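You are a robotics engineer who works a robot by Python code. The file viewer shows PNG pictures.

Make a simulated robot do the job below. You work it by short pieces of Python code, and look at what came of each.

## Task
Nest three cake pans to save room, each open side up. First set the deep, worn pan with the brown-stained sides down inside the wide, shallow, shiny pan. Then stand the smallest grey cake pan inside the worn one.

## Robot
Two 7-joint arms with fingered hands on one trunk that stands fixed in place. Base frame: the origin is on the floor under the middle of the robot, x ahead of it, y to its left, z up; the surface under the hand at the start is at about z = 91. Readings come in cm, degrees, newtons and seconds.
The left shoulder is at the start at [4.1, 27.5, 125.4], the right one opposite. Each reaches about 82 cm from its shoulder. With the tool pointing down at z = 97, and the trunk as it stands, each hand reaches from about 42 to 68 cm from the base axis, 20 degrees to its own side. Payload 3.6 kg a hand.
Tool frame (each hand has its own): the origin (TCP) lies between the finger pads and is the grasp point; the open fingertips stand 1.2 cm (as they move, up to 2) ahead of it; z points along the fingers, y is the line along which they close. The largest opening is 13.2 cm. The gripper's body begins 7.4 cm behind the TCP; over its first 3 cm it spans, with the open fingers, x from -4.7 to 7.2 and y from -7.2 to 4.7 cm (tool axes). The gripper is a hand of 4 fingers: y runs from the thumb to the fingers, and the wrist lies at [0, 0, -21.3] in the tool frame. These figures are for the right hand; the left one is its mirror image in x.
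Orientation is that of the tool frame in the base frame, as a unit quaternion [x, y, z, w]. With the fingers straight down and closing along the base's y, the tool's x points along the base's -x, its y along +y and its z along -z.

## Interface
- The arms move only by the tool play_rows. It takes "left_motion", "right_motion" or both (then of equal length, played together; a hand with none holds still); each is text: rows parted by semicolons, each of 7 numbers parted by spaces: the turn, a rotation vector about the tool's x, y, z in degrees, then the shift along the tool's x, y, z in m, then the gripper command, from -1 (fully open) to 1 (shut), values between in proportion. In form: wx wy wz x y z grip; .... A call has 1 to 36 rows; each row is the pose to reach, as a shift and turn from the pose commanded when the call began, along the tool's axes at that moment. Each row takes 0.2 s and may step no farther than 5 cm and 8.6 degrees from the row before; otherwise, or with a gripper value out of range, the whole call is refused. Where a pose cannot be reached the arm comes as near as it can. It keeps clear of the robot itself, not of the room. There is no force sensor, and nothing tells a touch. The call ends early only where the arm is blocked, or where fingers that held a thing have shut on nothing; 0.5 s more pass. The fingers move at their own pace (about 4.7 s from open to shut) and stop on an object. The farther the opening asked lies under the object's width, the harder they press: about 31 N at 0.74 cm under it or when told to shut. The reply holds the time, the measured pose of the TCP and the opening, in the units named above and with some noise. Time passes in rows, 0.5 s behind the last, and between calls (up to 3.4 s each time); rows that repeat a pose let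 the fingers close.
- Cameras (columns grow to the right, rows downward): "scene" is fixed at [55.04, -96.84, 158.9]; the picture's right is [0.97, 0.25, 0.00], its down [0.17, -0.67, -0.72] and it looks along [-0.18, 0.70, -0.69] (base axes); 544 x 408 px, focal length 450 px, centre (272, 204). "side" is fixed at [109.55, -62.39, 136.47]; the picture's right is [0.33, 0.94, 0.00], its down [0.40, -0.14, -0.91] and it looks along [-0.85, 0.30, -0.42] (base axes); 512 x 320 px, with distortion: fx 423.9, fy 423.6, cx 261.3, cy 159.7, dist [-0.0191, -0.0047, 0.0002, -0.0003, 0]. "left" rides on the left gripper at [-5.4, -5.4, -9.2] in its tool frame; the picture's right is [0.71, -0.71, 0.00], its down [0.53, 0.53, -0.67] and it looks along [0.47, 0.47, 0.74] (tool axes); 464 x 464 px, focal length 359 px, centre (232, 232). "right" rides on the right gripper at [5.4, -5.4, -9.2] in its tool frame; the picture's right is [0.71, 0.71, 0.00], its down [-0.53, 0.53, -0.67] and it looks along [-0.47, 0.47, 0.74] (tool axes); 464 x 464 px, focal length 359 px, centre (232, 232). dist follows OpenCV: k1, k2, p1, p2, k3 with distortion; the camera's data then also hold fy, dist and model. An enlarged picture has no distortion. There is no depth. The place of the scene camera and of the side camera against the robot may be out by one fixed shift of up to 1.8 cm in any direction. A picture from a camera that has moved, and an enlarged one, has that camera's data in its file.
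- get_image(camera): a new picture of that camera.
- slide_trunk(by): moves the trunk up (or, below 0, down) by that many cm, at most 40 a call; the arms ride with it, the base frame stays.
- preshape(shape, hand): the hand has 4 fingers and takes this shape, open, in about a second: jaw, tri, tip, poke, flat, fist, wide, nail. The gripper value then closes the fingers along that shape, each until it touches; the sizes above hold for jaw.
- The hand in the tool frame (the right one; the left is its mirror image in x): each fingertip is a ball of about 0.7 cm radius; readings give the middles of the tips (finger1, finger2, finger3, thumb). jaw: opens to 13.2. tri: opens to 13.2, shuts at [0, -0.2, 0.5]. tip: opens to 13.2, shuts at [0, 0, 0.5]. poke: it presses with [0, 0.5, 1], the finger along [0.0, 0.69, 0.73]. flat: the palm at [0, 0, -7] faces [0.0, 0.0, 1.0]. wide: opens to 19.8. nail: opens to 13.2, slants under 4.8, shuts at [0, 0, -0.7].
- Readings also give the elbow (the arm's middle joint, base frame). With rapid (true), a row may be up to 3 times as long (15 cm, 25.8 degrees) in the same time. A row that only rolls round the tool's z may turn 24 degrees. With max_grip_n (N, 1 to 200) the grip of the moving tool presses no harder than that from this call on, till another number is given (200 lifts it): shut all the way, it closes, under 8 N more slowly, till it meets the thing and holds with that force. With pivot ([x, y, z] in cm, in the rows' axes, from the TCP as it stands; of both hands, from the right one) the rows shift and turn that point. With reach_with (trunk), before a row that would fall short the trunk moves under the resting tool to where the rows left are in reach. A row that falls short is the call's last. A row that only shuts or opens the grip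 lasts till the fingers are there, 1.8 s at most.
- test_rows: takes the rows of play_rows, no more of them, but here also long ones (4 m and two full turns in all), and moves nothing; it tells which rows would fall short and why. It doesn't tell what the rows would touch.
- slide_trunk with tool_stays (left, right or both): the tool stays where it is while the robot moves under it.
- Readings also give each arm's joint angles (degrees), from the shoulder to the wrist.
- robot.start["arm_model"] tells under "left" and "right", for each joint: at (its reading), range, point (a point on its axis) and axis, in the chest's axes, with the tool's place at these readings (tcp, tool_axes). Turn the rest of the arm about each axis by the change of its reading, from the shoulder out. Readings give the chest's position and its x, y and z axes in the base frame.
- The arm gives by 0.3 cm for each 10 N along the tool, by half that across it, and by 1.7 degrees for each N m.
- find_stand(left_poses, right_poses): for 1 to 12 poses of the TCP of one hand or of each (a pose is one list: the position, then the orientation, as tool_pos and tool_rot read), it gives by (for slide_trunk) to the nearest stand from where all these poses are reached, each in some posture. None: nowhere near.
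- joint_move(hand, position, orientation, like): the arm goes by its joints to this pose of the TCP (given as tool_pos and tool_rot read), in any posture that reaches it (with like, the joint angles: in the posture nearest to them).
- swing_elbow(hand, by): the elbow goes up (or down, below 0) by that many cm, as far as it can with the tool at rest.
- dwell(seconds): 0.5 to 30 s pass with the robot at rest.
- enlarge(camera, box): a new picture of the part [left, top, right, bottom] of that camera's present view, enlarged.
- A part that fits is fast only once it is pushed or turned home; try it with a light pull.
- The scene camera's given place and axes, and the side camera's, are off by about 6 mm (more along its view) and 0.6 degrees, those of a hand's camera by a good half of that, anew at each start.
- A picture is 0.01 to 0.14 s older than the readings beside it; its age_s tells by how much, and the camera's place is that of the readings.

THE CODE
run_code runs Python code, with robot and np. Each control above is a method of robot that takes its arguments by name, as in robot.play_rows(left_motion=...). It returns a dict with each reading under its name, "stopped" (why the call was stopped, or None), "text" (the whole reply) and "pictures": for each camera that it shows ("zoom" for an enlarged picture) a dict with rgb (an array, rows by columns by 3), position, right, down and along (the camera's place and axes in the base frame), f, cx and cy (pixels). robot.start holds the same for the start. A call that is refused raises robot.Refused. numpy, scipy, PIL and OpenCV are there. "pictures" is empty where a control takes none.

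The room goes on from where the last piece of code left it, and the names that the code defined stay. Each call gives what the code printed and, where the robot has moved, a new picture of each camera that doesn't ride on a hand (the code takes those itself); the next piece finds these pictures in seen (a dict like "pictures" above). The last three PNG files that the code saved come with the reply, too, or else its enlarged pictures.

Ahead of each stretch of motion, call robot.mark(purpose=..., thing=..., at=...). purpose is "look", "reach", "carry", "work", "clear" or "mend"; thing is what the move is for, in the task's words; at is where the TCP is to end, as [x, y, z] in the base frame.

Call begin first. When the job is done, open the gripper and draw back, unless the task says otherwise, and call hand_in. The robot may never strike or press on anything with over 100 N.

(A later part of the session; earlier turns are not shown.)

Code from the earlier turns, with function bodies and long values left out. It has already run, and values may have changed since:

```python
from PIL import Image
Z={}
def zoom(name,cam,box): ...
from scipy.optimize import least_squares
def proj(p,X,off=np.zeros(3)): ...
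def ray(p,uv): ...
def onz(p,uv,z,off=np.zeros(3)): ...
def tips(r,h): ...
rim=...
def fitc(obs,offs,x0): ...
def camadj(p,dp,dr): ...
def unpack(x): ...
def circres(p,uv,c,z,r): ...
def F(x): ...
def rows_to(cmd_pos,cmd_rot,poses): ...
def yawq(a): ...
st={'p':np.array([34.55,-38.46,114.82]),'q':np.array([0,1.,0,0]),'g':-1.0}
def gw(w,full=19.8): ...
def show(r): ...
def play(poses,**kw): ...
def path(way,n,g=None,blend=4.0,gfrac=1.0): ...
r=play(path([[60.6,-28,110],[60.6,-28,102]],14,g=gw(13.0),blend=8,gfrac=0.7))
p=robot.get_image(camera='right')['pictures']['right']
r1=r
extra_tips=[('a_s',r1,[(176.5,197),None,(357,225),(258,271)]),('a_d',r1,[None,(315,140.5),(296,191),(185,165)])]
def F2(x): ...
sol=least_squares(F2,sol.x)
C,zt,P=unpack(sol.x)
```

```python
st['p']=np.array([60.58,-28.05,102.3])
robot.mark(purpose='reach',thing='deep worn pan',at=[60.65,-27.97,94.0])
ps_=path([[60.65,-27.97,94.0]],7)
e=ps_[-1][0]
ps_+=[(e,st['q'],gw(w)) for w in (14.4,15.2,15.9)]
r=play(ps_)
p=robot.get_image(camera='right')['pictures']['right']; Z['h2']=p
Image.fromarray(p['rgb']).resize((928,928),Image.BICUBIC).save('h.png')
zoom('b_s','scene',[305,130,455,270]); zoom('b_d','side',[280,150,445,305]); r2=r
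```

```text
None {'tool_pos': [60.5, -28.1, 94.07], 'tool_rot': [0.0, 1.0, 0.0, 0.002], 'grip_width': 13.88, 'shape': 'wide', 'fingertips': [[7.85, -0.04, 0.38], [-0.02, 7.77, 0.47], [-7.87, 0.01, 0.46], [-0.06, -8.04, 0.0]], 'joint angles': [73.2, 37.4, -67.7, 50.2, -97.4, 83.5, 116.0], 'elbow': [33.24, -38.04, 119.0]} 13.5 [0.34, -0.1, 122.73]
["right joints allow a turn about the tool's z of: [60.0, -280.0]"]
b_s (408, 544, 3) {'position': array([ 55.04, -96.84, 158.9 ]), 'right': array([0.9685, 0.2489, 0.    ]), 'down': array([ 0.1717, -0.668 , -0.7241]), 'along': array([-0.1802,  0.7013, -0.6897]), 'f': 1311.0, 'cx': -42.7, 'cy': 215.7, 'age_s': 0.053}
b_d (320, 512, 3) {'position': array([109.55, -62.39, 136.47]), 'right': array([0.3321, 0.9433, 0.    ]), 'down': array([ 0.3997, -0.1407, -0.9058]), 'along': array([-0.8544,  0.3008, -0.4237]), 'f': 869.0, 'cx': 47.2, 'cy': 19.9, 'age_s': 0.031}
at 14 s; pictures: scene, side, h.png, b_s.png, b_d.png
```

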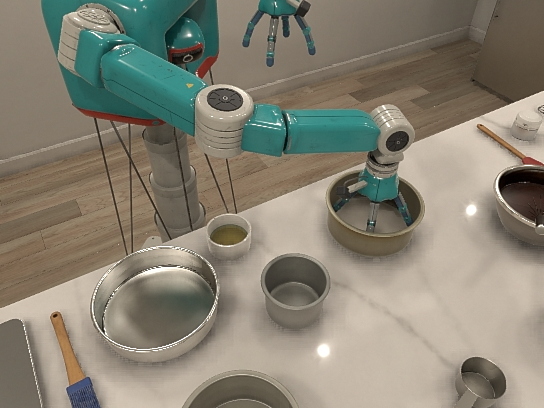

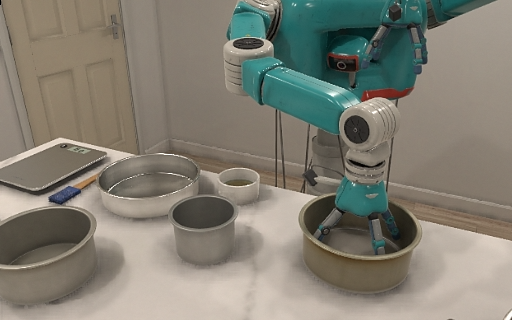

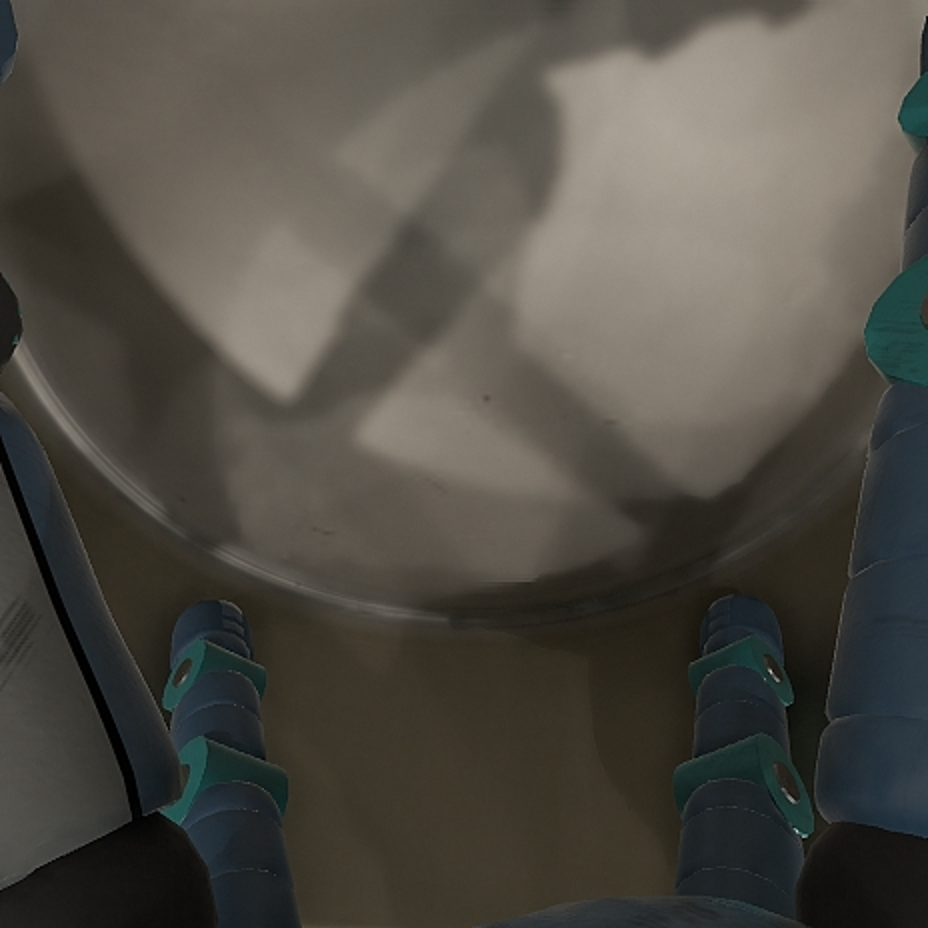

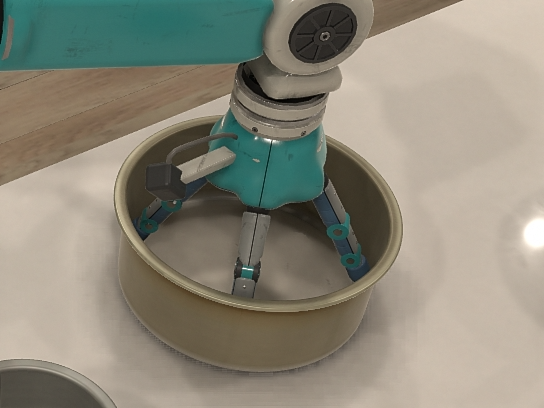

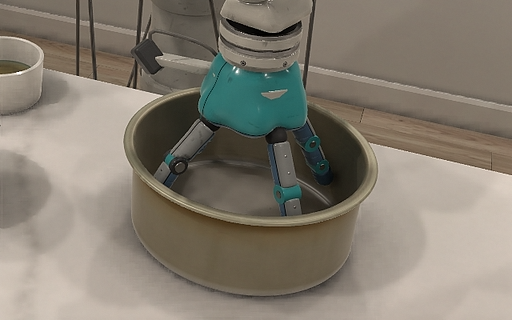

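```python
robot.mark(purpose='carry',thing='deep worn pan',at=[26.7,-58.2,94.2])
r=play(path([[60.65,-27.97,97.0]],4))
zoom('c_s','scene',[305,120,455,260]); zoom('c_d','side',[280,140,445,305]); r3=r
```

```text
None {'tool_pos': [60.48, -27.92, 96.85], 'tool_rot': [0.0, 1.0, 0.001, -0.001], 'grip_width': 14.23, 'shape': 'wide', 'fingertips': [[7.85, -0.04, 0.38], [-0.02, 7.77, 0.47], [-7.87, 0.01, 0.46], [-0.03, -7.98, -0.05]], 'joint angles': [75.4, 38.9, -67.1, 51.9, -96.3, 86.6, 116.8], 'elbow': [33.44, -38.39, 120.49]} 15.5 [0.36, 0.03, 122.57]
["right joints allow a turn about the tool's z of: [50.0, -280.0]"]
c_s (408, 544, 3) {'position': array([ 55.04, -96.84, 158.9 ]), 'right': array([0.9685, 0.2489, 0.    ]), 'down': array([ 0.1717, -0.668 , -0.7241]), 'along': array([-0.1802,  0.7013, -0.6897]), 'f': 1311.0, 'cx': -42.7, 'cy': 244.8, 'age_s': 0.051}
c_d (320, 512, 3) {'position': array([109.55, -62.39, 136.47]), 'right': array([0.3321, 0.9433, 0.    ]), 'down': array([ 0.3997, -0.1407, -0.9058]), 'along': array([-0.8544,  0.3008, -0.4237]), 'f': 816.4, 'cx': 59.8, 'cy': 38.1, 'age_s': 0.019}
at 16 s; pictures: scene, side, c_s.png, c_d.png
```

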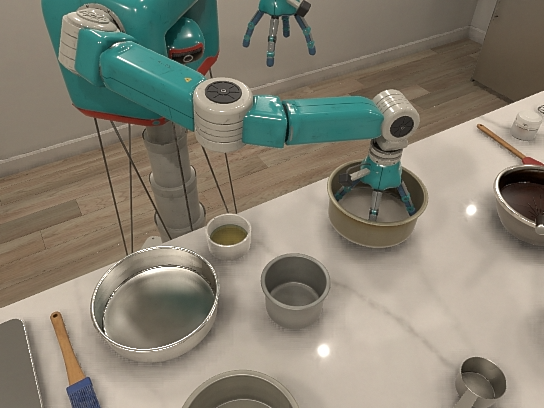

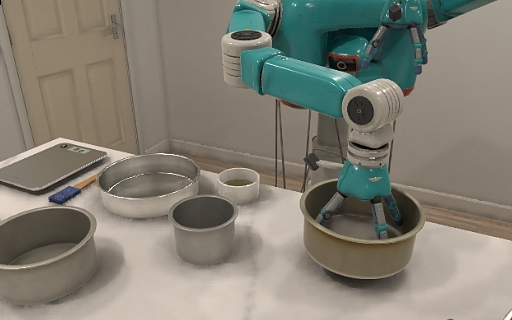

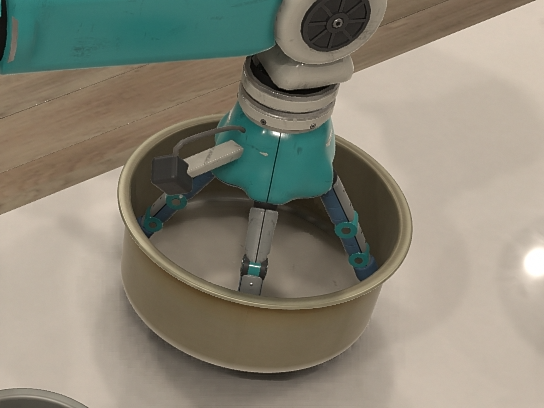

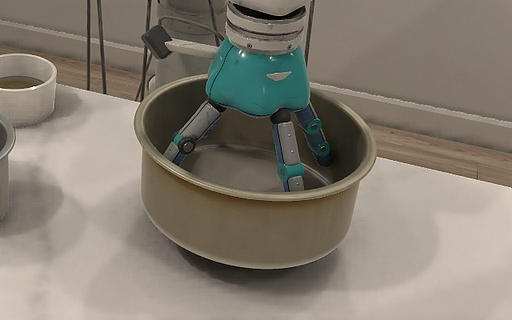

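```python
ps_=path([[60.65,-27.97,106],[26.73,-58.2,106],[26.73,-58.2,100.5]],26,blend=5)
print(robot.test_rows(right_motion=rows_to(st['p'],st['q'],ps_))['text'])
r=play(ps_)
zoom('d_s','scene',[70,195,240,370]); zoom('d_d','side',[85,105,215,225]); r4=r
```

```text
every row is in reach
right fingertips at the last pose, as now bent (base frame): [[18.8, -58.2, 100.0], [26.6, -50.4, 100.0], [34.5, -58.2, 100.0], [26.6, -66.2, 100.4]]
None {'tool_pos': [26.6, -58.13, 100.27], 'tool_rot': [-0.001, 1.0, 0.001, -0.001], 'grip_width': 14.02, 'shape': 'wide', 'fingertips': [[7.85, -0.04, 0.38], [-0.02, 7.77, 0.47], [-7.87, 0.01, 0.46], [-0.03, -8.04, 0.08]], 'joint angles': [41.6, 120.1, -69.8, 113.4, -72.0, 58.3, 92.7], 'elbow': [1.27, -56.65, 136.27]} 23.5 [0.2, -0.05, 122.65]
["right joints allow a turn about the tool's z of: [80.0, -260.0]"]
d_s (408, 544, 3) {'position': array([ 55.04, -96.84, 158.9 ]), 'right': array([0.9685, 0.2489, 0.    ]), 'down': array([ 0.1717, -0.668 , -0.7241]), 'along': array([-0.1802,  0.7013, -0.6897]), 'f': 1048.8, 'cx': 544.8, 'cy': 21.0, 'age_s': 0.022}
d_d (320, 512, 3) {'position': array([109.55, -62.39, 136.47]), 'right': array([0.3321, 0.9433, 0.    ]), 'down': array([ 0.3997, -0.1407, -0.9058]), 'along': array([-0.8544,  0.3008, -0.4237]), 'f': 1125.6, 'cx': 552.2, 'cy': 145.9, 'age_s': 0.024}
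at 24 s; pictures: scene, side, d_s.png, d_d.png
```

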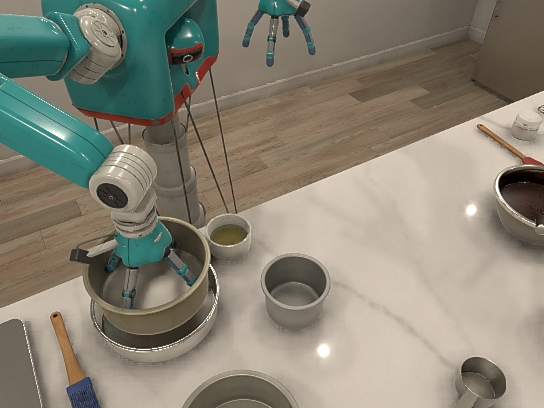

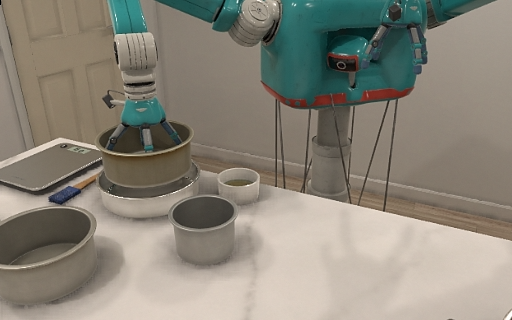

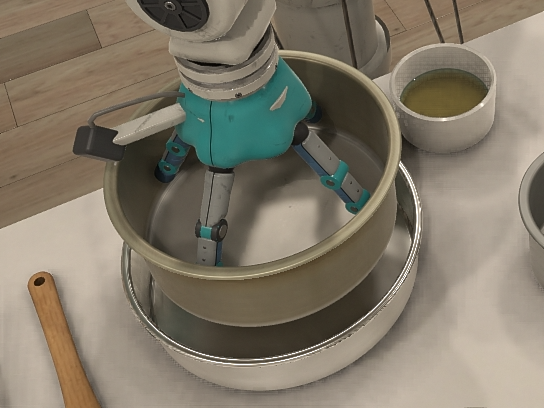

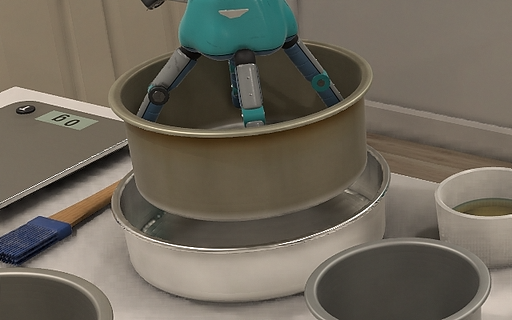

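```python
def fitc2(obs,x0,r=None):
    def f(x):
        return np.concatenate([circres(camadj(Z[n],*C[n[-1]]),uv,x[:2],x[2],x[3] if r is None else r) for n,uv in obs.items()])
    s=least_squares(f,x0); return s.x.round(2),np.std(s.fun).round(2)
print(fitc2({'d_s':[(104,185),(120,235),(170,270),(235,280),(310,259),(370,216),(401,145),(385,95),(340,61),(300,50),(130,112)],
'd_d':[(110,97),(130,122),(180,134),(230,135),(300,123),(350,102),(372,76),(355,55),(310,42),(135,69)]},[26.7,-58.2,104.5,9.8]))
print(fitc2({'d_s':[(180,307),(215,322),(260,326),(310,314),(355,286)],'d_d':[(160,208),(200,219),(240,220),(300,210),(345,189)]},[26.7,-58.2,97.3],8.83))
from PIL import ImageDraw
def overlay(n,circs):
    im=Image.fromarray(Z[n]['rgb']); im=im.resize((im.width*2,im.height*2),Image.BICUBIC); d=ImageDraw.Draw(im)
    p=camadj(Z[n],*C[n[-1]]); th=np.linspace(0,2*np.pi,73)
    for c in circs:
        for u,v in proj(p,np.stack([c[0]+c[3]*np.cos(th),c[1]+c[3]*np.sin(th),0*th+c[2]],1))*2: d.ellipse([u-1.5,v-1.5,u+1.5,v+1.5],fill='red')
    im.save('o_'+n+'.png')
for n in ['d_s','d_d']: overlay(n,[P['s'][:4],(26.6,-58.25,104.55,9.86)])
```

```text
(array([ 26.77, -58.08, 104.4 ,   9.79]), np.float64(1.25))
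(array([ 26.74, -58.07,  97.18]), np.float64(0.35))
at 24 s; pictures: o_d_s.png, o_d_d.png
```

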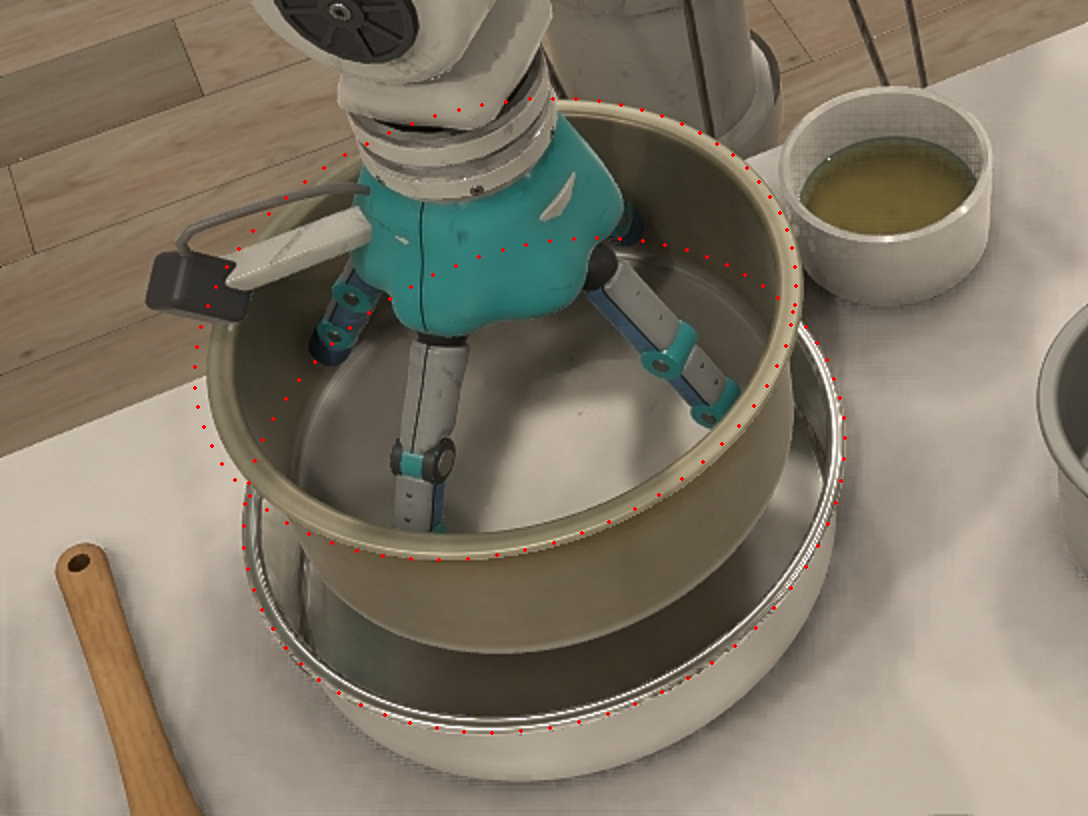

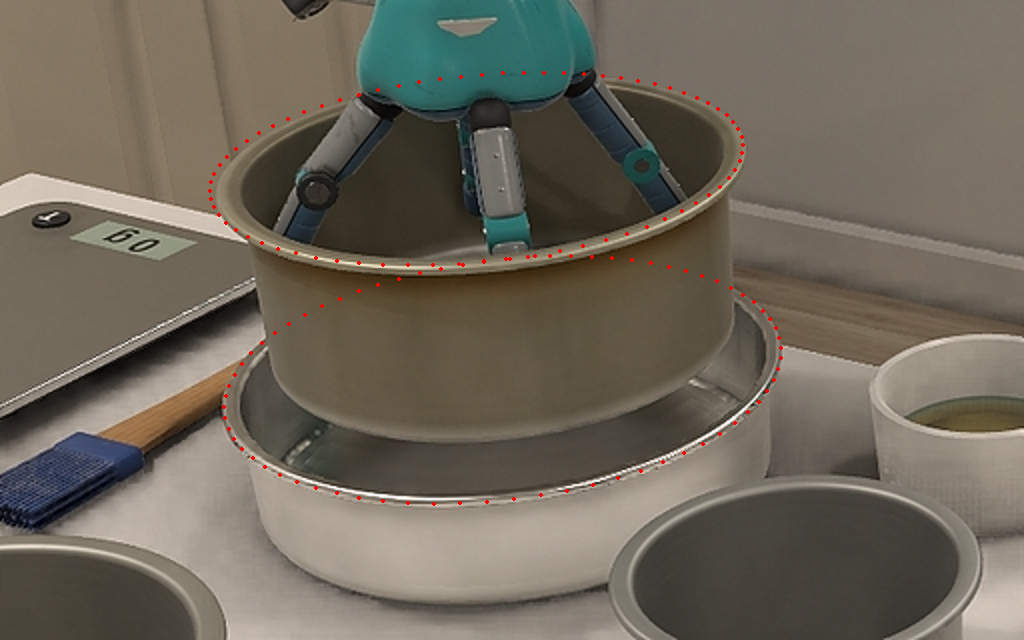

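```python
robot.mark(purpose='carry',thing='deep worn pan',at=[26.7,-58.3,94.3])
r=play(path([[26.72,-58.3,94.5]],9))
zoom('e_s','scene',[70,195,240,370]); zoom('e_d','side',[85,105,215,225]); r5=r
for n in ['e_s','e_d']: overlay(n,[P['s'][:4],(26.75,-58.2,98.5,9.83)])
```

```text
None {'tool_pos': [26.66, -58.28, 94.5], 'tool_rot': [0.0, 1.0, 0.0, 0.004], 'grip_width': 14.03, 'shape': 'wide', 'fingertips': [[7.85, -0.04, 0.38], [-0.02, 7.77, 0.47], [-7.87, 0.01, 0.46], [-0.03, -8.04, 0.08]], 'joint angles': [37.0, 114.1, -73.0, 111.4, -77.6, 50.3, 95.5], 'elbow': [3.58, -57.91, 133.68]} 26.9 [0.16, -0.02, 122.65]
["right joints allow a turn about the tool's z of: [70.0, -260.0]"]
e_s (408, 544, 3) {'position': array([ 55.04, -96.84, 158.9 ]), 'right': array([0.9685, 0.2489, 0.    ]), 'down': array([ 0.1717, -0.668 , -0.7241]), 'along': array([-0.1802,  0.7013, -0.6897]), 'f': 1048.8, 'cx': 544.8, 'cy': 21.0, 'age_s': 0.033}
e_d (320, 512, 3) {'position': array([109.55, -62.39, 136.47]), 'right': array([0.3321, 0.9433, 0.    ]), 'down': array([ 0.3997, -0.1407, -0.9058]), 'along': array([-0.8544,  0.3008, -0.4237]), 'f': 1125.6, 'cx': 552.2, 'cy': 145.9, 'age_s': 0.048}
at 27 s; pictures: scene, side, e_d.png, o_e_s.png, o_e_d.png
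```

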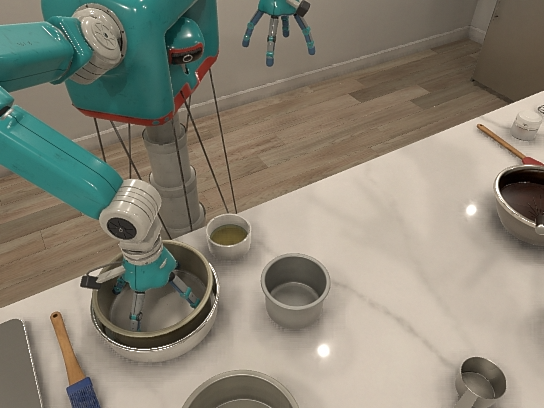

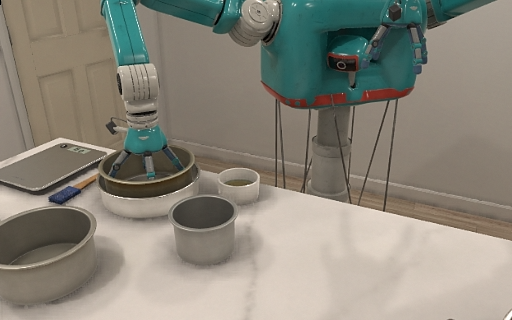

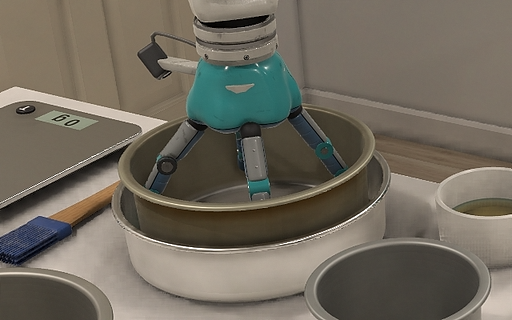

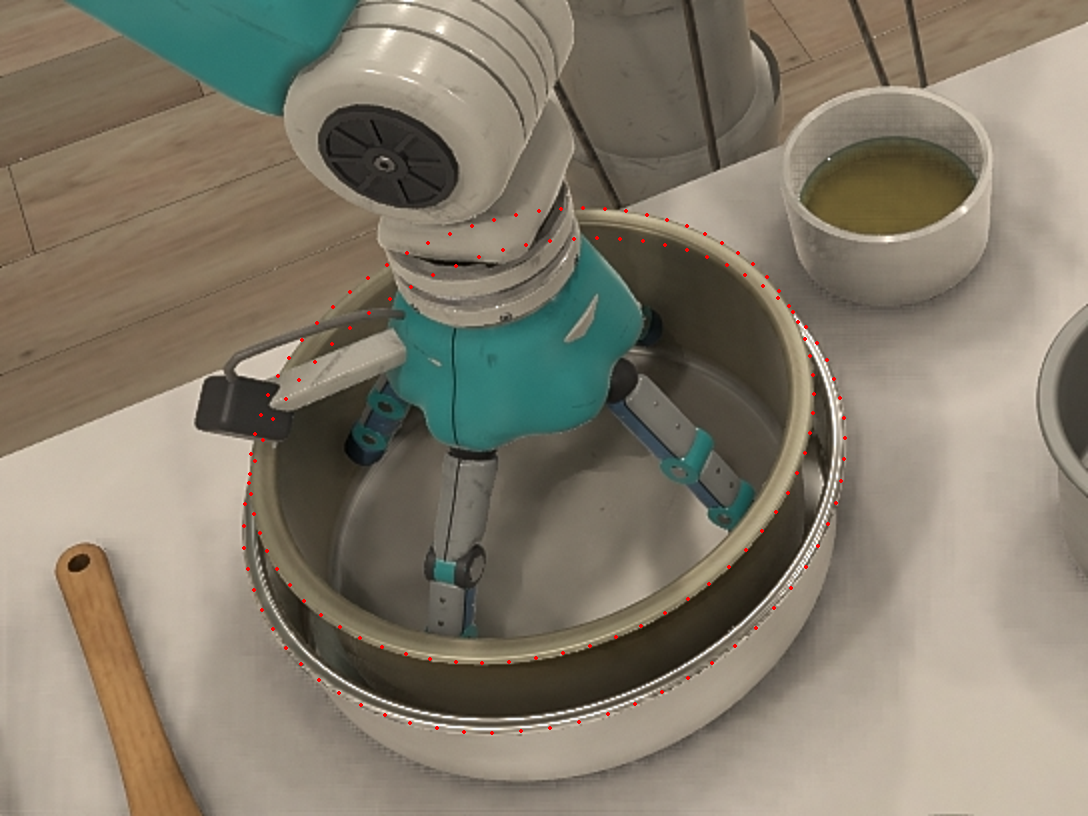

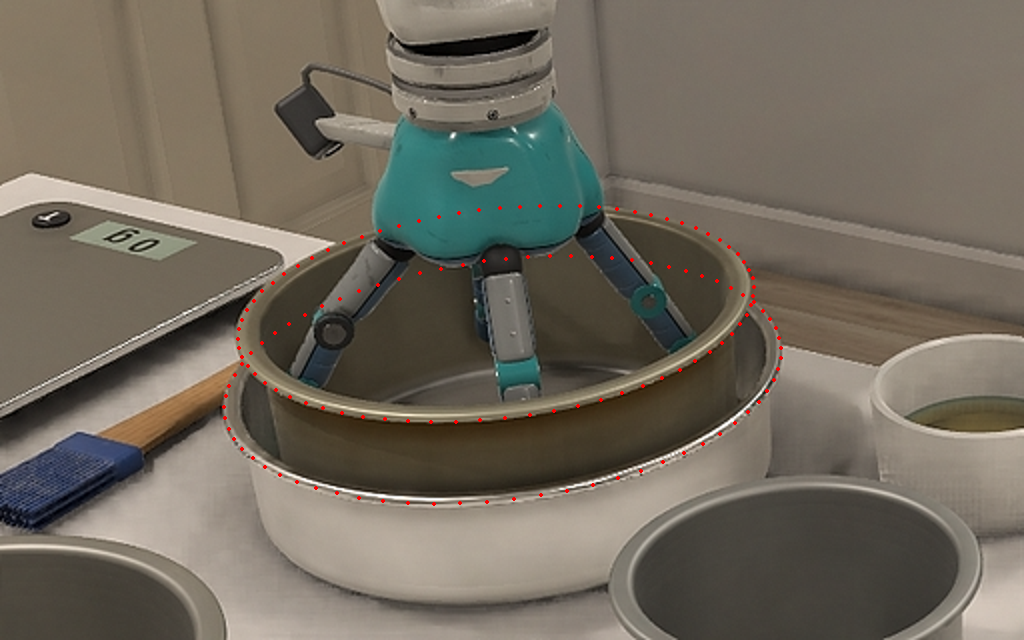

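```python
robot.mark(purpose='clear',thing='deep worn pan',at=[26.7,-58.3,101.5])
e=st['p'].copy()
rel=[(e,st['q'],gw(12.9))]
st['g']=gw(12.9)
r=play(rel+path([[26.72,-58.3,101.5]],5))
if r['stopped'] is None and r['right_grip_width']<13.5:
    robot.mark(purpose='reach',thing='smallest grey cake pan',at=[49.4,-51.3,97.6])
    r=play(path([[30,-57.3,105],[46,-52.3,105],[49.44,-51.3,101.5]],11,g=gw(14.6),blend=4,gfrac=0.8))
p=robot.get_image(camera='right')['pictures']['right']; Z['h3_r']=p
zoom('i_s','scene',[230,185,370,335]); zoom('i_d','side',[140,135,270,270]); r6=r
for n in ['h3_r','i_s','i_d']: overlay(n,[P['g'][:4]]+[(t[0],t[1],t[2],0.01) for t in tips(r,'right')])
```

```text
stopped in row 1 (right hand): the held thing left the tool; the commanded pose is now the measured one {'tool_pos': [26.59, -58.3, 94.24], 'tool_rot': [-0.001, 1.0, -0.001, -0.001], 'grip_width': 11.17, 'shape': 'wide', 'fingertips': [[5.14, -0.02, 0.85], [-0.04, 5.08, 0.93], [-5.05, -0.01, 0.84], [0.07, -5.96, 0.79]], 'joint angles': [37.0, 113.8, -72.9, 111.3, -77.8, 50.8, 95.7], 'elbow': [3.73, -57.9, 133.64]} 28.3 [0.19, -0.04, 122.65]
["right joints allow a turn about the tool's z of: [70.0, -260.0]", 'stopped in row 1 (right hand): the held thing left the tool; the commanded pose is now the measured one']
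i_s (408, 544, 3) {'position': array([ 55.04, -96.84, 158.9 ]), 'right': array([0.9685, 0.2489, 0.    ]), 'down': array([ 0.1717, -0.668 , -0.7241]), 'along': array([-0.1802,  0.7013, -0.6897]), 'f': 1223.6, 'cx': 195.8, 'cy': 51.7, 'age_s': 0.022}
i_d (320, 512, 3) {'position': array([109.55, -62.39, 136.47]), 'right': array([0.3321, 0.9433, 0.    ]), 'down': array([ 0.3997, -0.1407, -0.9058]), 'along': array([-0.8544,  0.3008, -0.4237]), 'f': 1001.4, 'cx': 389.2, 'cy': 58.4, 'age_s': 0.047}
at 29 s; pictures: scene, side, o_h3_r.png, o_i_s.png, o_i_d.png
```

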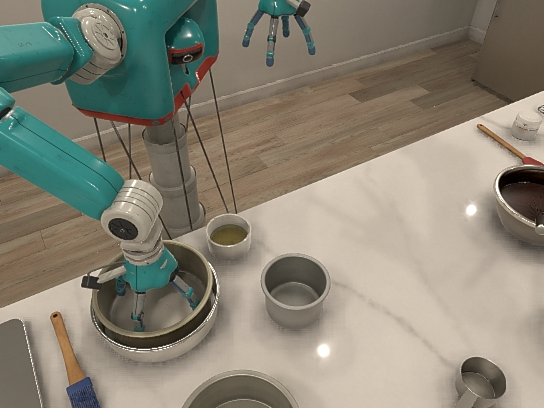

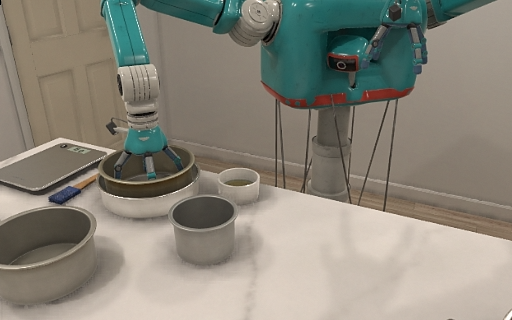

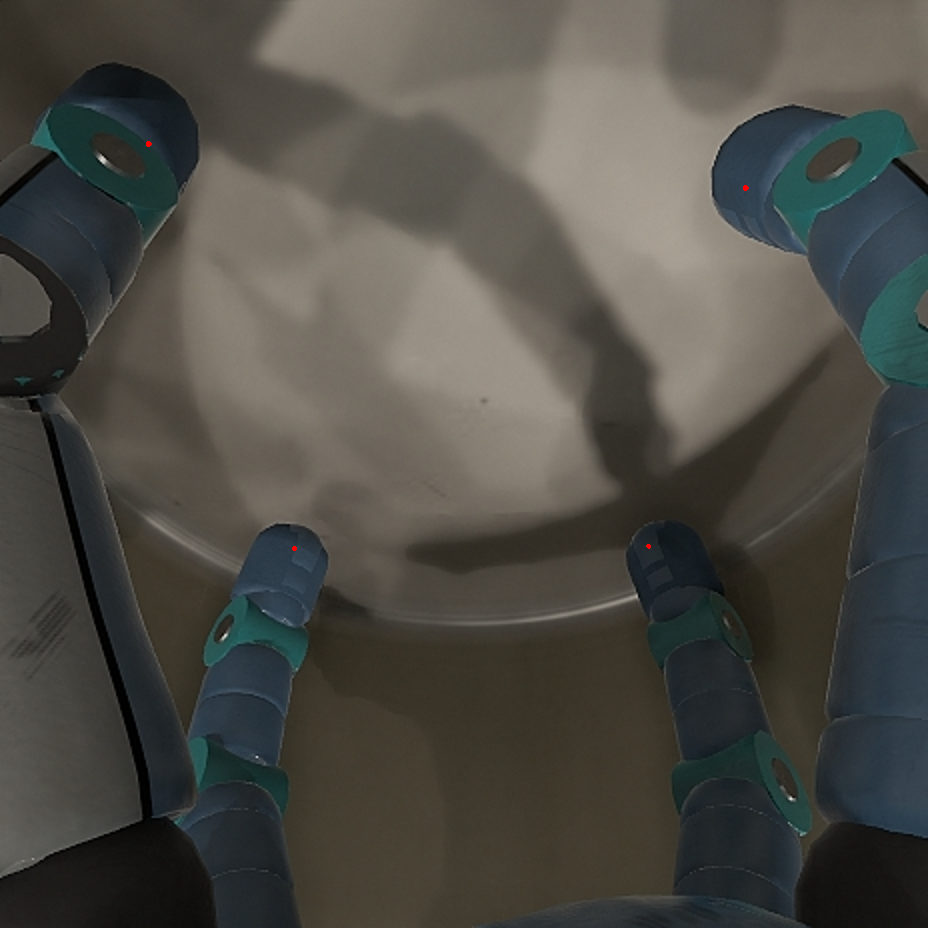

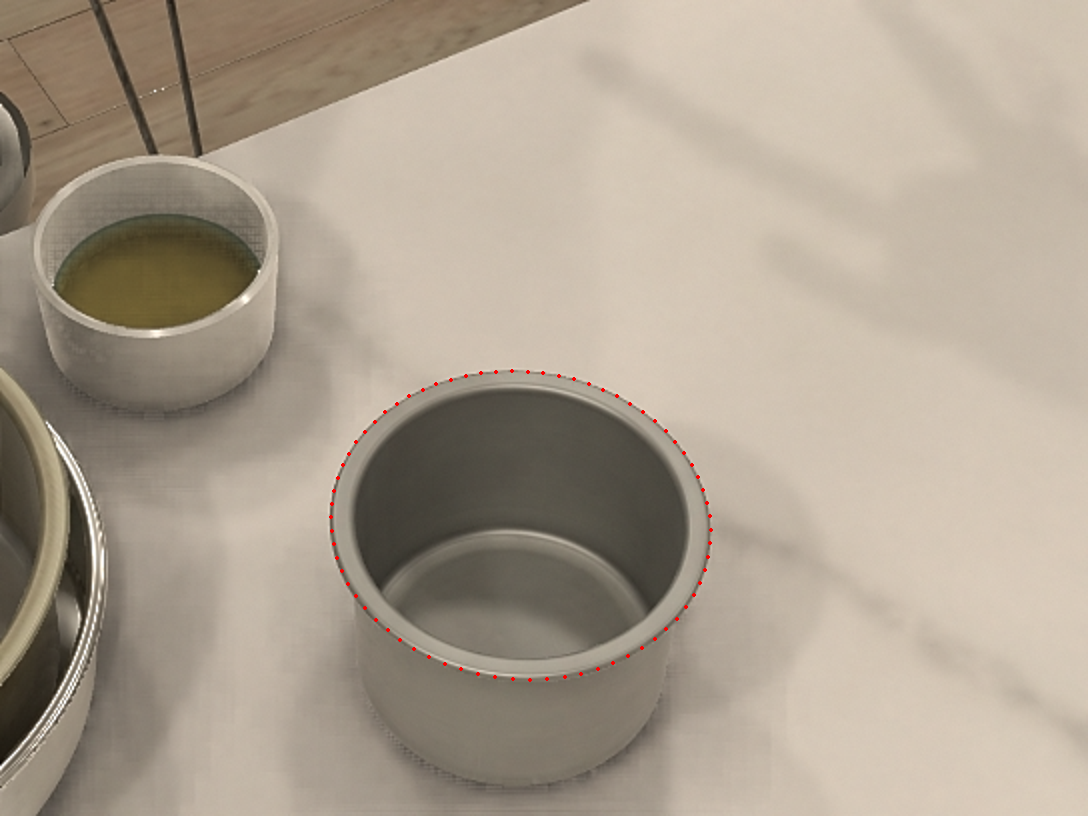

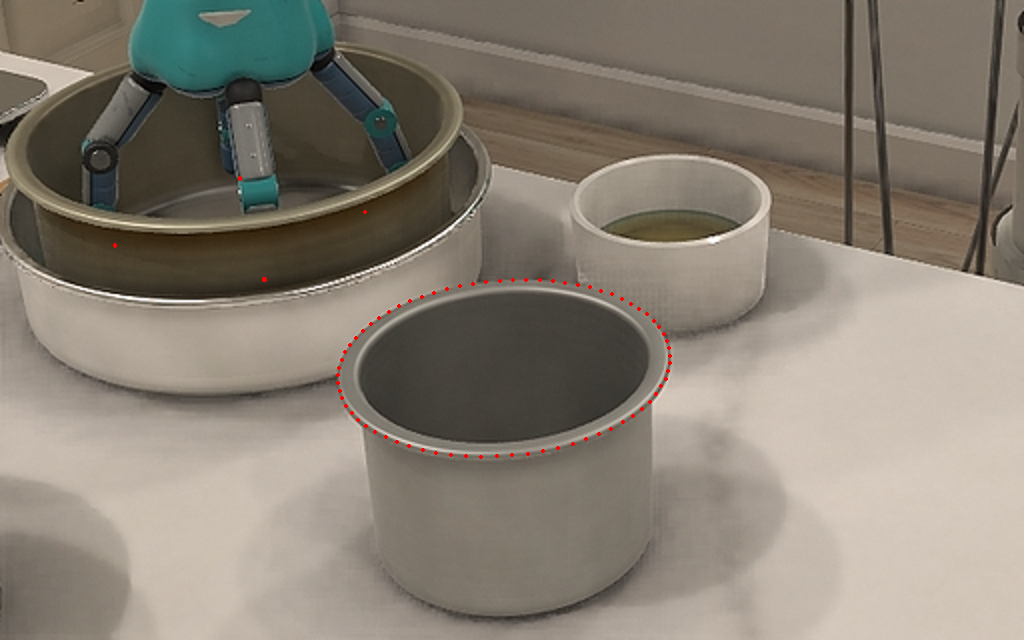

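```python
st['p']=np.array(r['right_tool_pos']); st['q']=np.array([0,1.,0,0]); st['g']=gw(12.9)
robot.mark(purpose='clear',thing='deep worn pan',at=[26.7,-58.3,101.5])
r=play(path([[26.65,-58.3,101.5]],5))
if r['stopped'] is None:
    robot.mark(purpose='reach',thing='smallest grey cake pan',at=[49.4,-51.3,97.6])
    r=play(path([[30,-57.3,105],[46,-52.3,105],[49.44,-51.3,101.5]],11,g=gw(14.6),blend=4,gfrac=0.7))
p=robot.get_image(camera='right')['pictures']['right']; Z['h3_r']=p
zoom('i_s','scene',[230,185,370,335]); zoom('i_d','side',[140,135,270,270]); r6=r
for n in ['h3_r','i_s','i_d']: overlay(n,[P['g'][:4]]+[(t[0],t[1],t[2],0.01) for t in tips(r,'right')])
```

```text
None {'tool_pos': [26.63, -58.25, 101.53], 'tool_rot': [-0.001, 1.0, -0.001, -0.001], 'grip_width': 12.87, 'shape': 'wide', 'fingertips': [[7.2, -0.04, 0.48], [-0.05, 7.12, 0.46], [-7.18, 0.0, 0.48], [-0.02, -7.27, 0.48]], 'joint angles': [40.8, 121.5, -67.4, 113.4, -70.3, 59.7, 91.8], 'elbow': [1.05, -56.16, 136.94]} 30.1 [0.2, -0.03, 122.65]
["right joints allow a turn about the tool's z of: [80.0, -260.0]"]
None {'tool_pos': [49.32, -51.25, 101.56], 'tool_rot': [-0.001, 1.0, -0.001, -0.001], 'grip_width': 14.49, 'shape': 'wide', 'fingertips': [[8.0, -0.09, 0.1], [0.05, 7.84, 0.23], [-7.99, -0.03, 0.1], [0.03, -7.95, 0.05]], 'joint angles': [60.6, 76.1, -57.9, 75.7, -89.0, 88.3, 102.3], 'elbow': [20.53, -54.65, 123.9]} 32.8 [0.22, -0.03, 122.68]
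["right joints allow a turn about the tool's z of: [70.0, -270.0]"]
i_s (408, 544, 3) {'position': array([ 55.04, -96.84, 158.9 ]), 'right': array([0.9685, 0.2489, 0.    ]), 'down': array([ 0.1717, -0.668 , -0.7241]), 'along': array([-0.1802,  0.7013, -0.6897]), 'f': 1223.6, 'cx': 195.8, 'cy': 51.7, 'age_s': 0.033}
i_d (320, 512, 3) {'position': array([109.55, -62.39, 136.47]), 'right': array([0.3321, 0.9433, 0.    ]), 'down': array([ 0.3997, -0.1407, -0.9058]), 'along': array([-0.8544,  0.3008, -0.4237]), 'f': 1001.4, 'cx': 389.2, 'cy': 58.4, 'age_s': 0.046}
at 33 s; pictures: scene, side, o_h3_r.png, o_i_s.png, o_i_d.png
```

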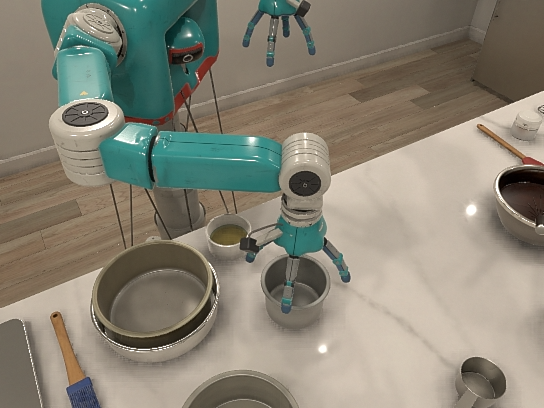

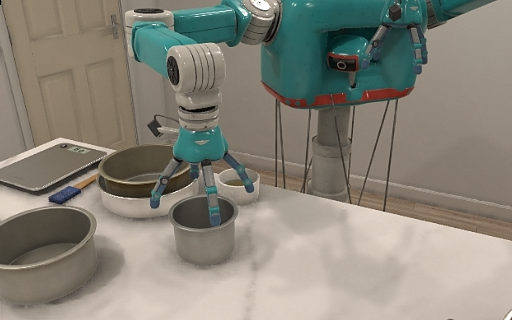

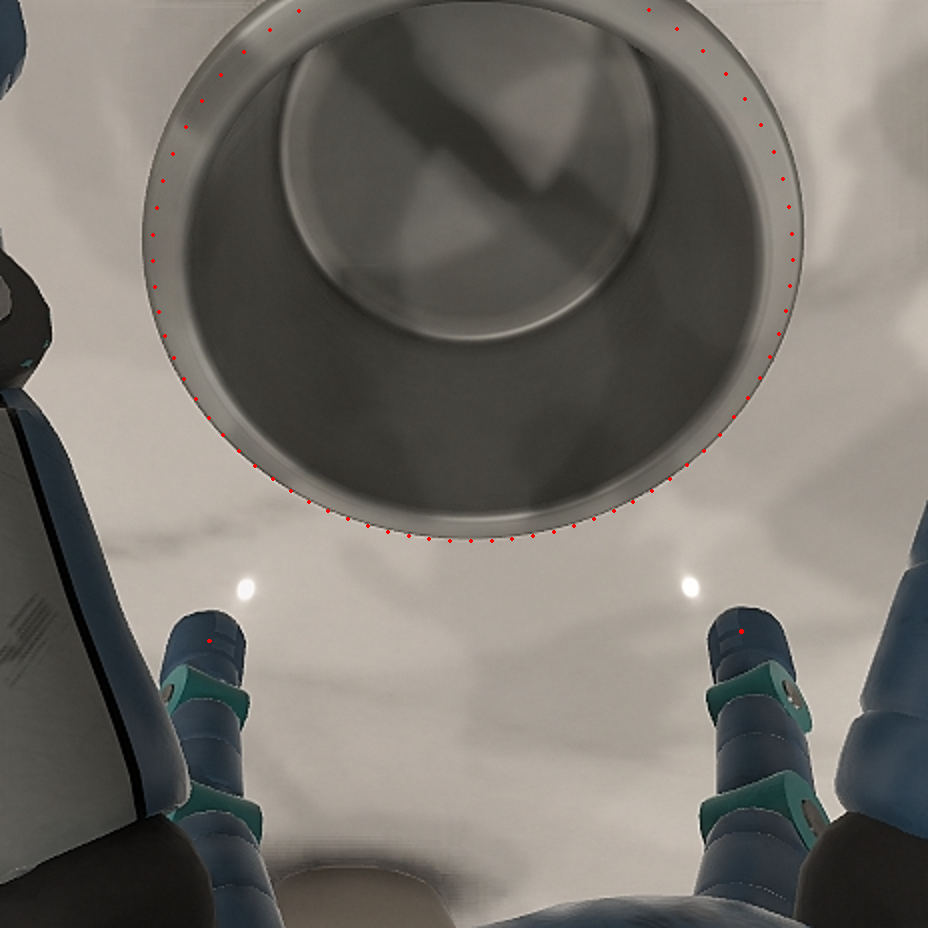

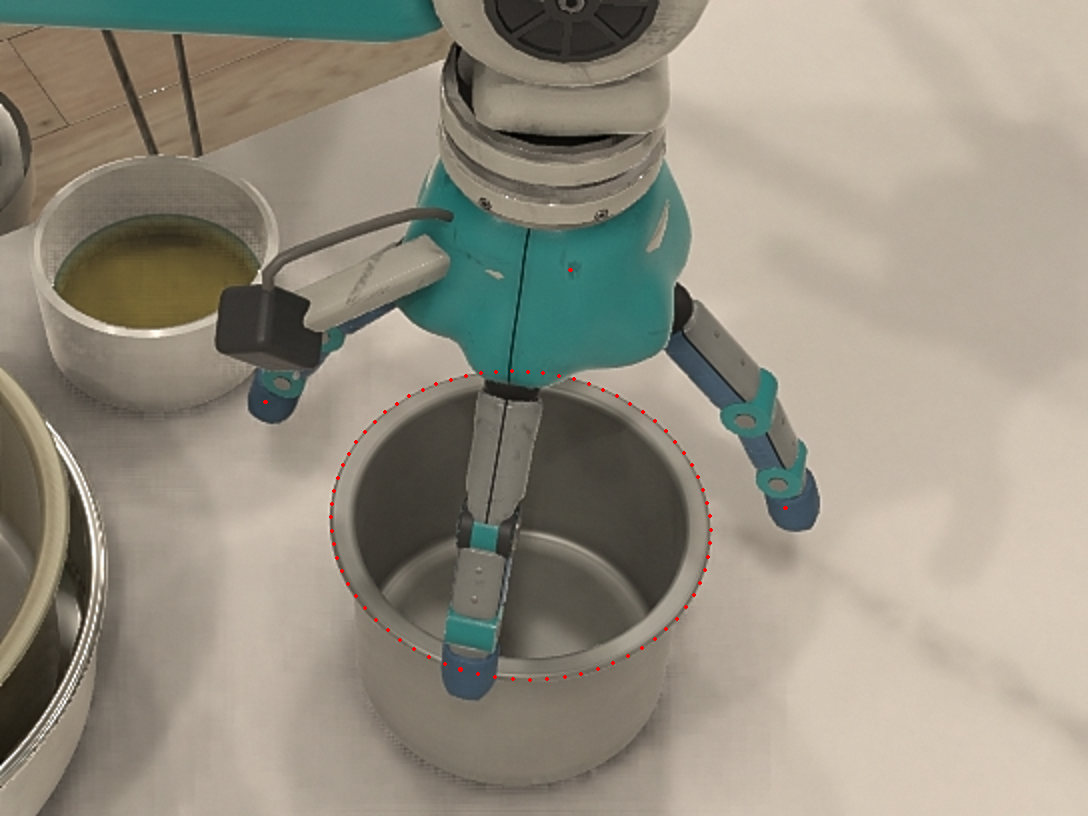

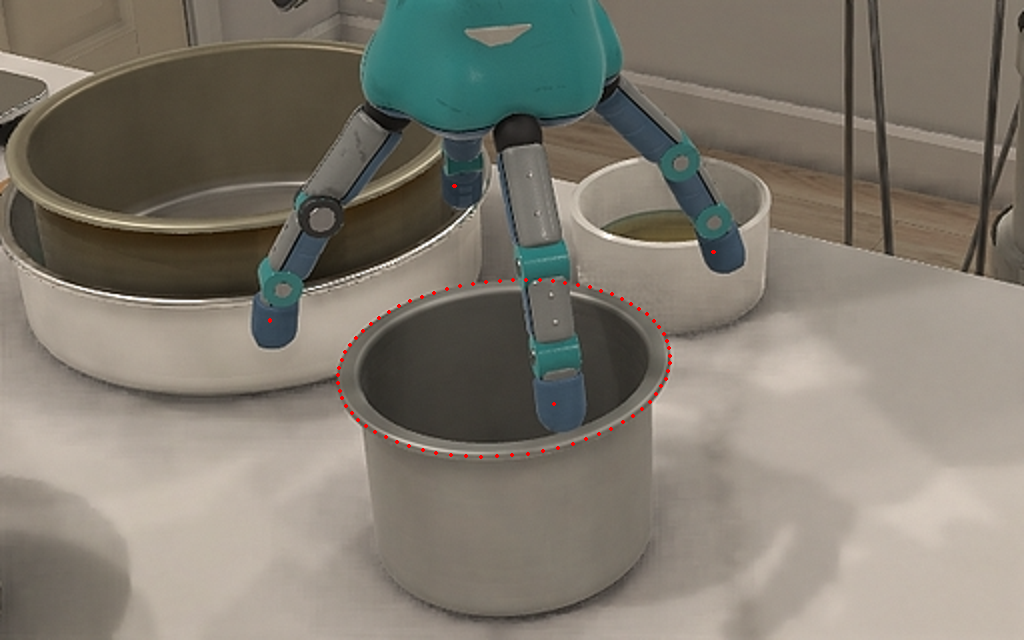

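```python
robot.mark(purpose='reach',thing='smallest grey cake pan',at=[49.35,-51.5,97.5])
ps_=path([[49.35,-51.5,97.5]],5)
e=ps_[-1][0]
ps_+=[(e,st['q'],gw(9.0))]
r=play(ps_,max_grip_n=15)
p=robot.get_image(camera='right')['pictures']['right']; Z['h4_r']=p
Image.fromarray(p['rgb']).resize((928,928),Image.BICUBIC).save('h.png')
zoom('j_s','scene',[240,215,360,335]); zoom('j_d','side',[150,160,260,270]); r7=r
```

```text
None {'tool_pos': [49.44, -51.55, 97.67], 'tool_rot': [-0.001, 1.0, -0.001, -0.001], 'grip_width': 10.24, 'shape': 'wide', 'fingertips': [[5.62, 0.04, 0.57], [0.01, 5.59, 0.46], [-5.7, -0.01, 0.56], [-0.01, -6.2, 0.57]], 'joint angles': [57.2, 74.3, -58.9, 74.4, -90.5, 83.8, 101.6], 'elbow': [20.76, -54.68, 122.09]} 36.4 [0.23, -0.04, 122.68]
["right joints allow a turn about the tool's z of: [70.0, -270.0]"]
j_s (408, 544, 3) {'position': array([ 55.04, -96.84, 158.9 ]), 'right': array([0.9685, 0.2489, 0.    ]), 'down': array([ 0.1717, -0.668 , -0.7241]), 'along': array([-0.1802,  0.7013, -0.6897]), 'f': 1529.5, 'cx': 176.8, 'cy': -37.4, 'age_s': 0.04}
j_d (320, 512, 3) {'position': array([109.55, -62.39, 136.47]), 'right': array([0.3321, 0.9433, 0.    ]), 'down': array([ 0.3997, -0.1407, -0.9058]), 'along': array([-0.8544,  0.3008, -0.4237]), 'f': 1230.1, 'cx': 419.6, 'cy': -1.1, 'age_s': 0.019}
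at 36 s; pictures: scene, side, h.png, j_s.png, j_d.png
```

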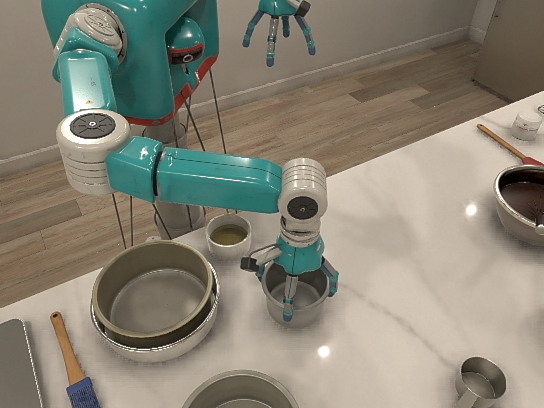

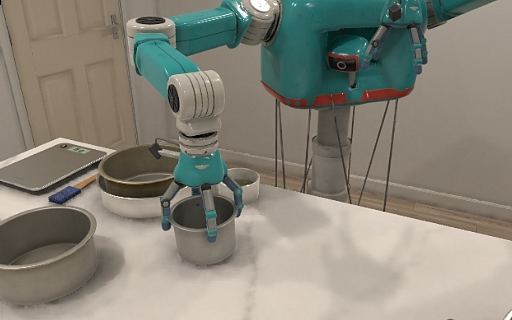

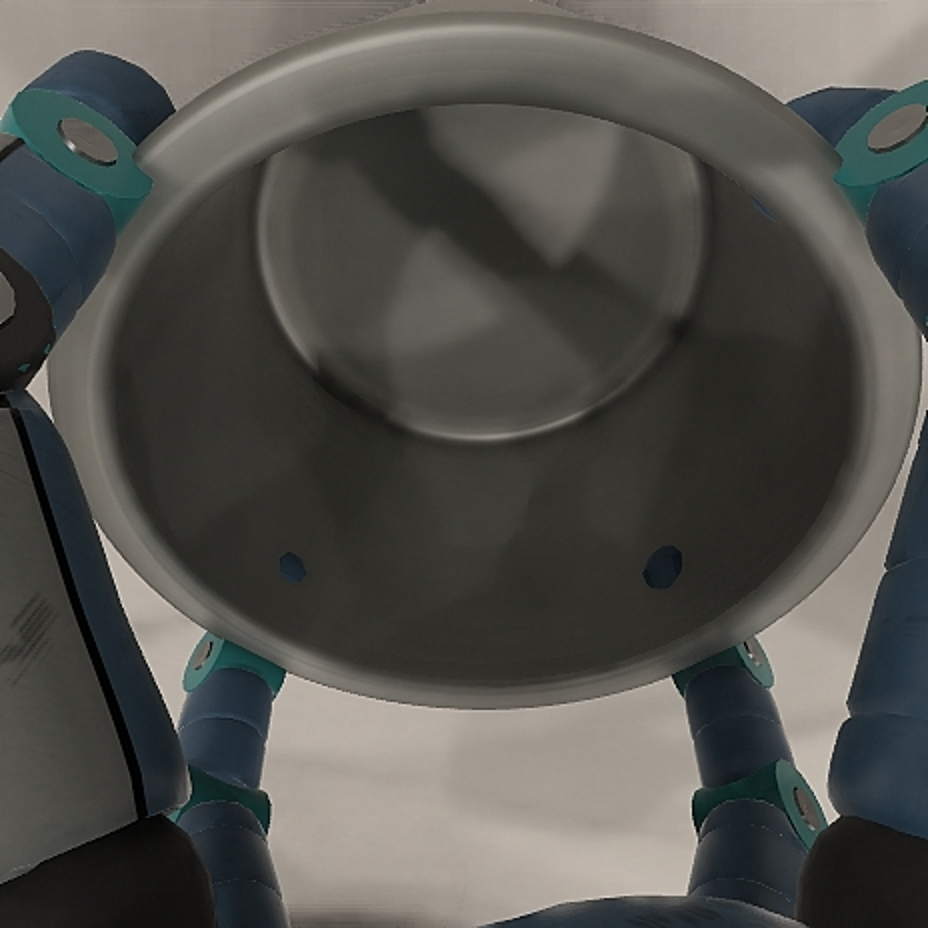

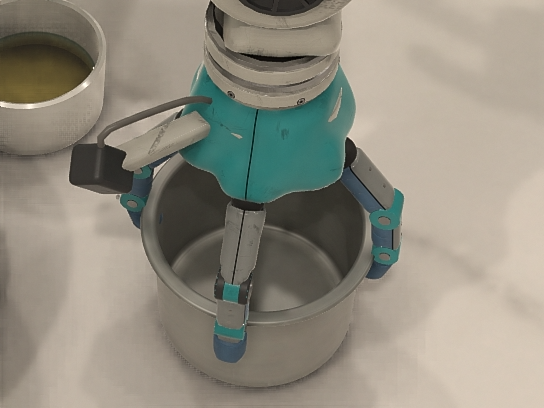

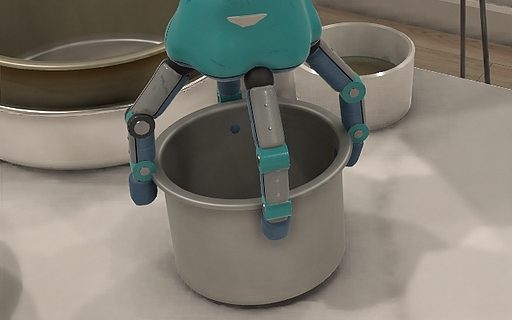

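```python
robot.mark(purpose='carry',thing='smallest grey cake pan',at=[26.7,-58.3,97.9])
r=play(path([[49.35,-51.5,109],[26.7,-58.3,109],[26.7,-58.3,102.5]],21,blend=4.5))
p=robot.get_image(camera='right')['pictures']['right']; Z['h5_r']=p
Image.fromarray(p['rgb']).resize((928,928),Image.BICUBIC).save('h.png')
zoom('k_s','scene',[80,205,230,365]); zoom('k_d','side',[85,105,215,225]); r8=r
```

```text
None {'tool_pos': [26.76, -58.25, 102.62], 'tool_rot': [-0.001, 1.0, -0.001, -0.001], 'grip_width': 10.18, 'shape': 'wide', 'fingertips': [[5.62, 0.04, 0.57], [0.01, 5.59, 0.46], [-5.61, 0.0, 0.52], [0.03, -6.18, 0.5]], 'joint angles': [44.2, 122.1, -69.0, 113.1, -70.0, 61.9, 91.4], 'elbow': [0.75, -55.97, 136.68]} 41.1 [0.19, -0.04, 122.66]
["right joints allow a turn about the tool's z of: [80.0, -260.0]"]
k_s (408, 544, 3) {'position': array([ 55.04, -96.84, 158.9 ]), 'right': array([0.9685, 0.2489, 0.    ]), 'down': array([ 0.1717, -0.668 , -0.7241]), 'along': array([-0.1802,  0.7013, -0.6897]), 'f': 1147.1, 'cx': 570.3, 'cy': -2.5, 'age_s': 0.027}
k_d (320, 512, 3) {'position': array([109.55, -62.39, 136.47]), 'right': array([0.3321, 0.9433, 0.    ]), 'down': array([ 0.3997, -0.1407, -0.9058]), 'along': array([-0.8544,  0.3008, -0.4237]), 'f': 1125.6, 'cx': 552.2, 'cy': 145.9, 'age_s': 0.039}
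at 41 s; pictures: scene, side, h.png, k_s.png, k_d.png
```

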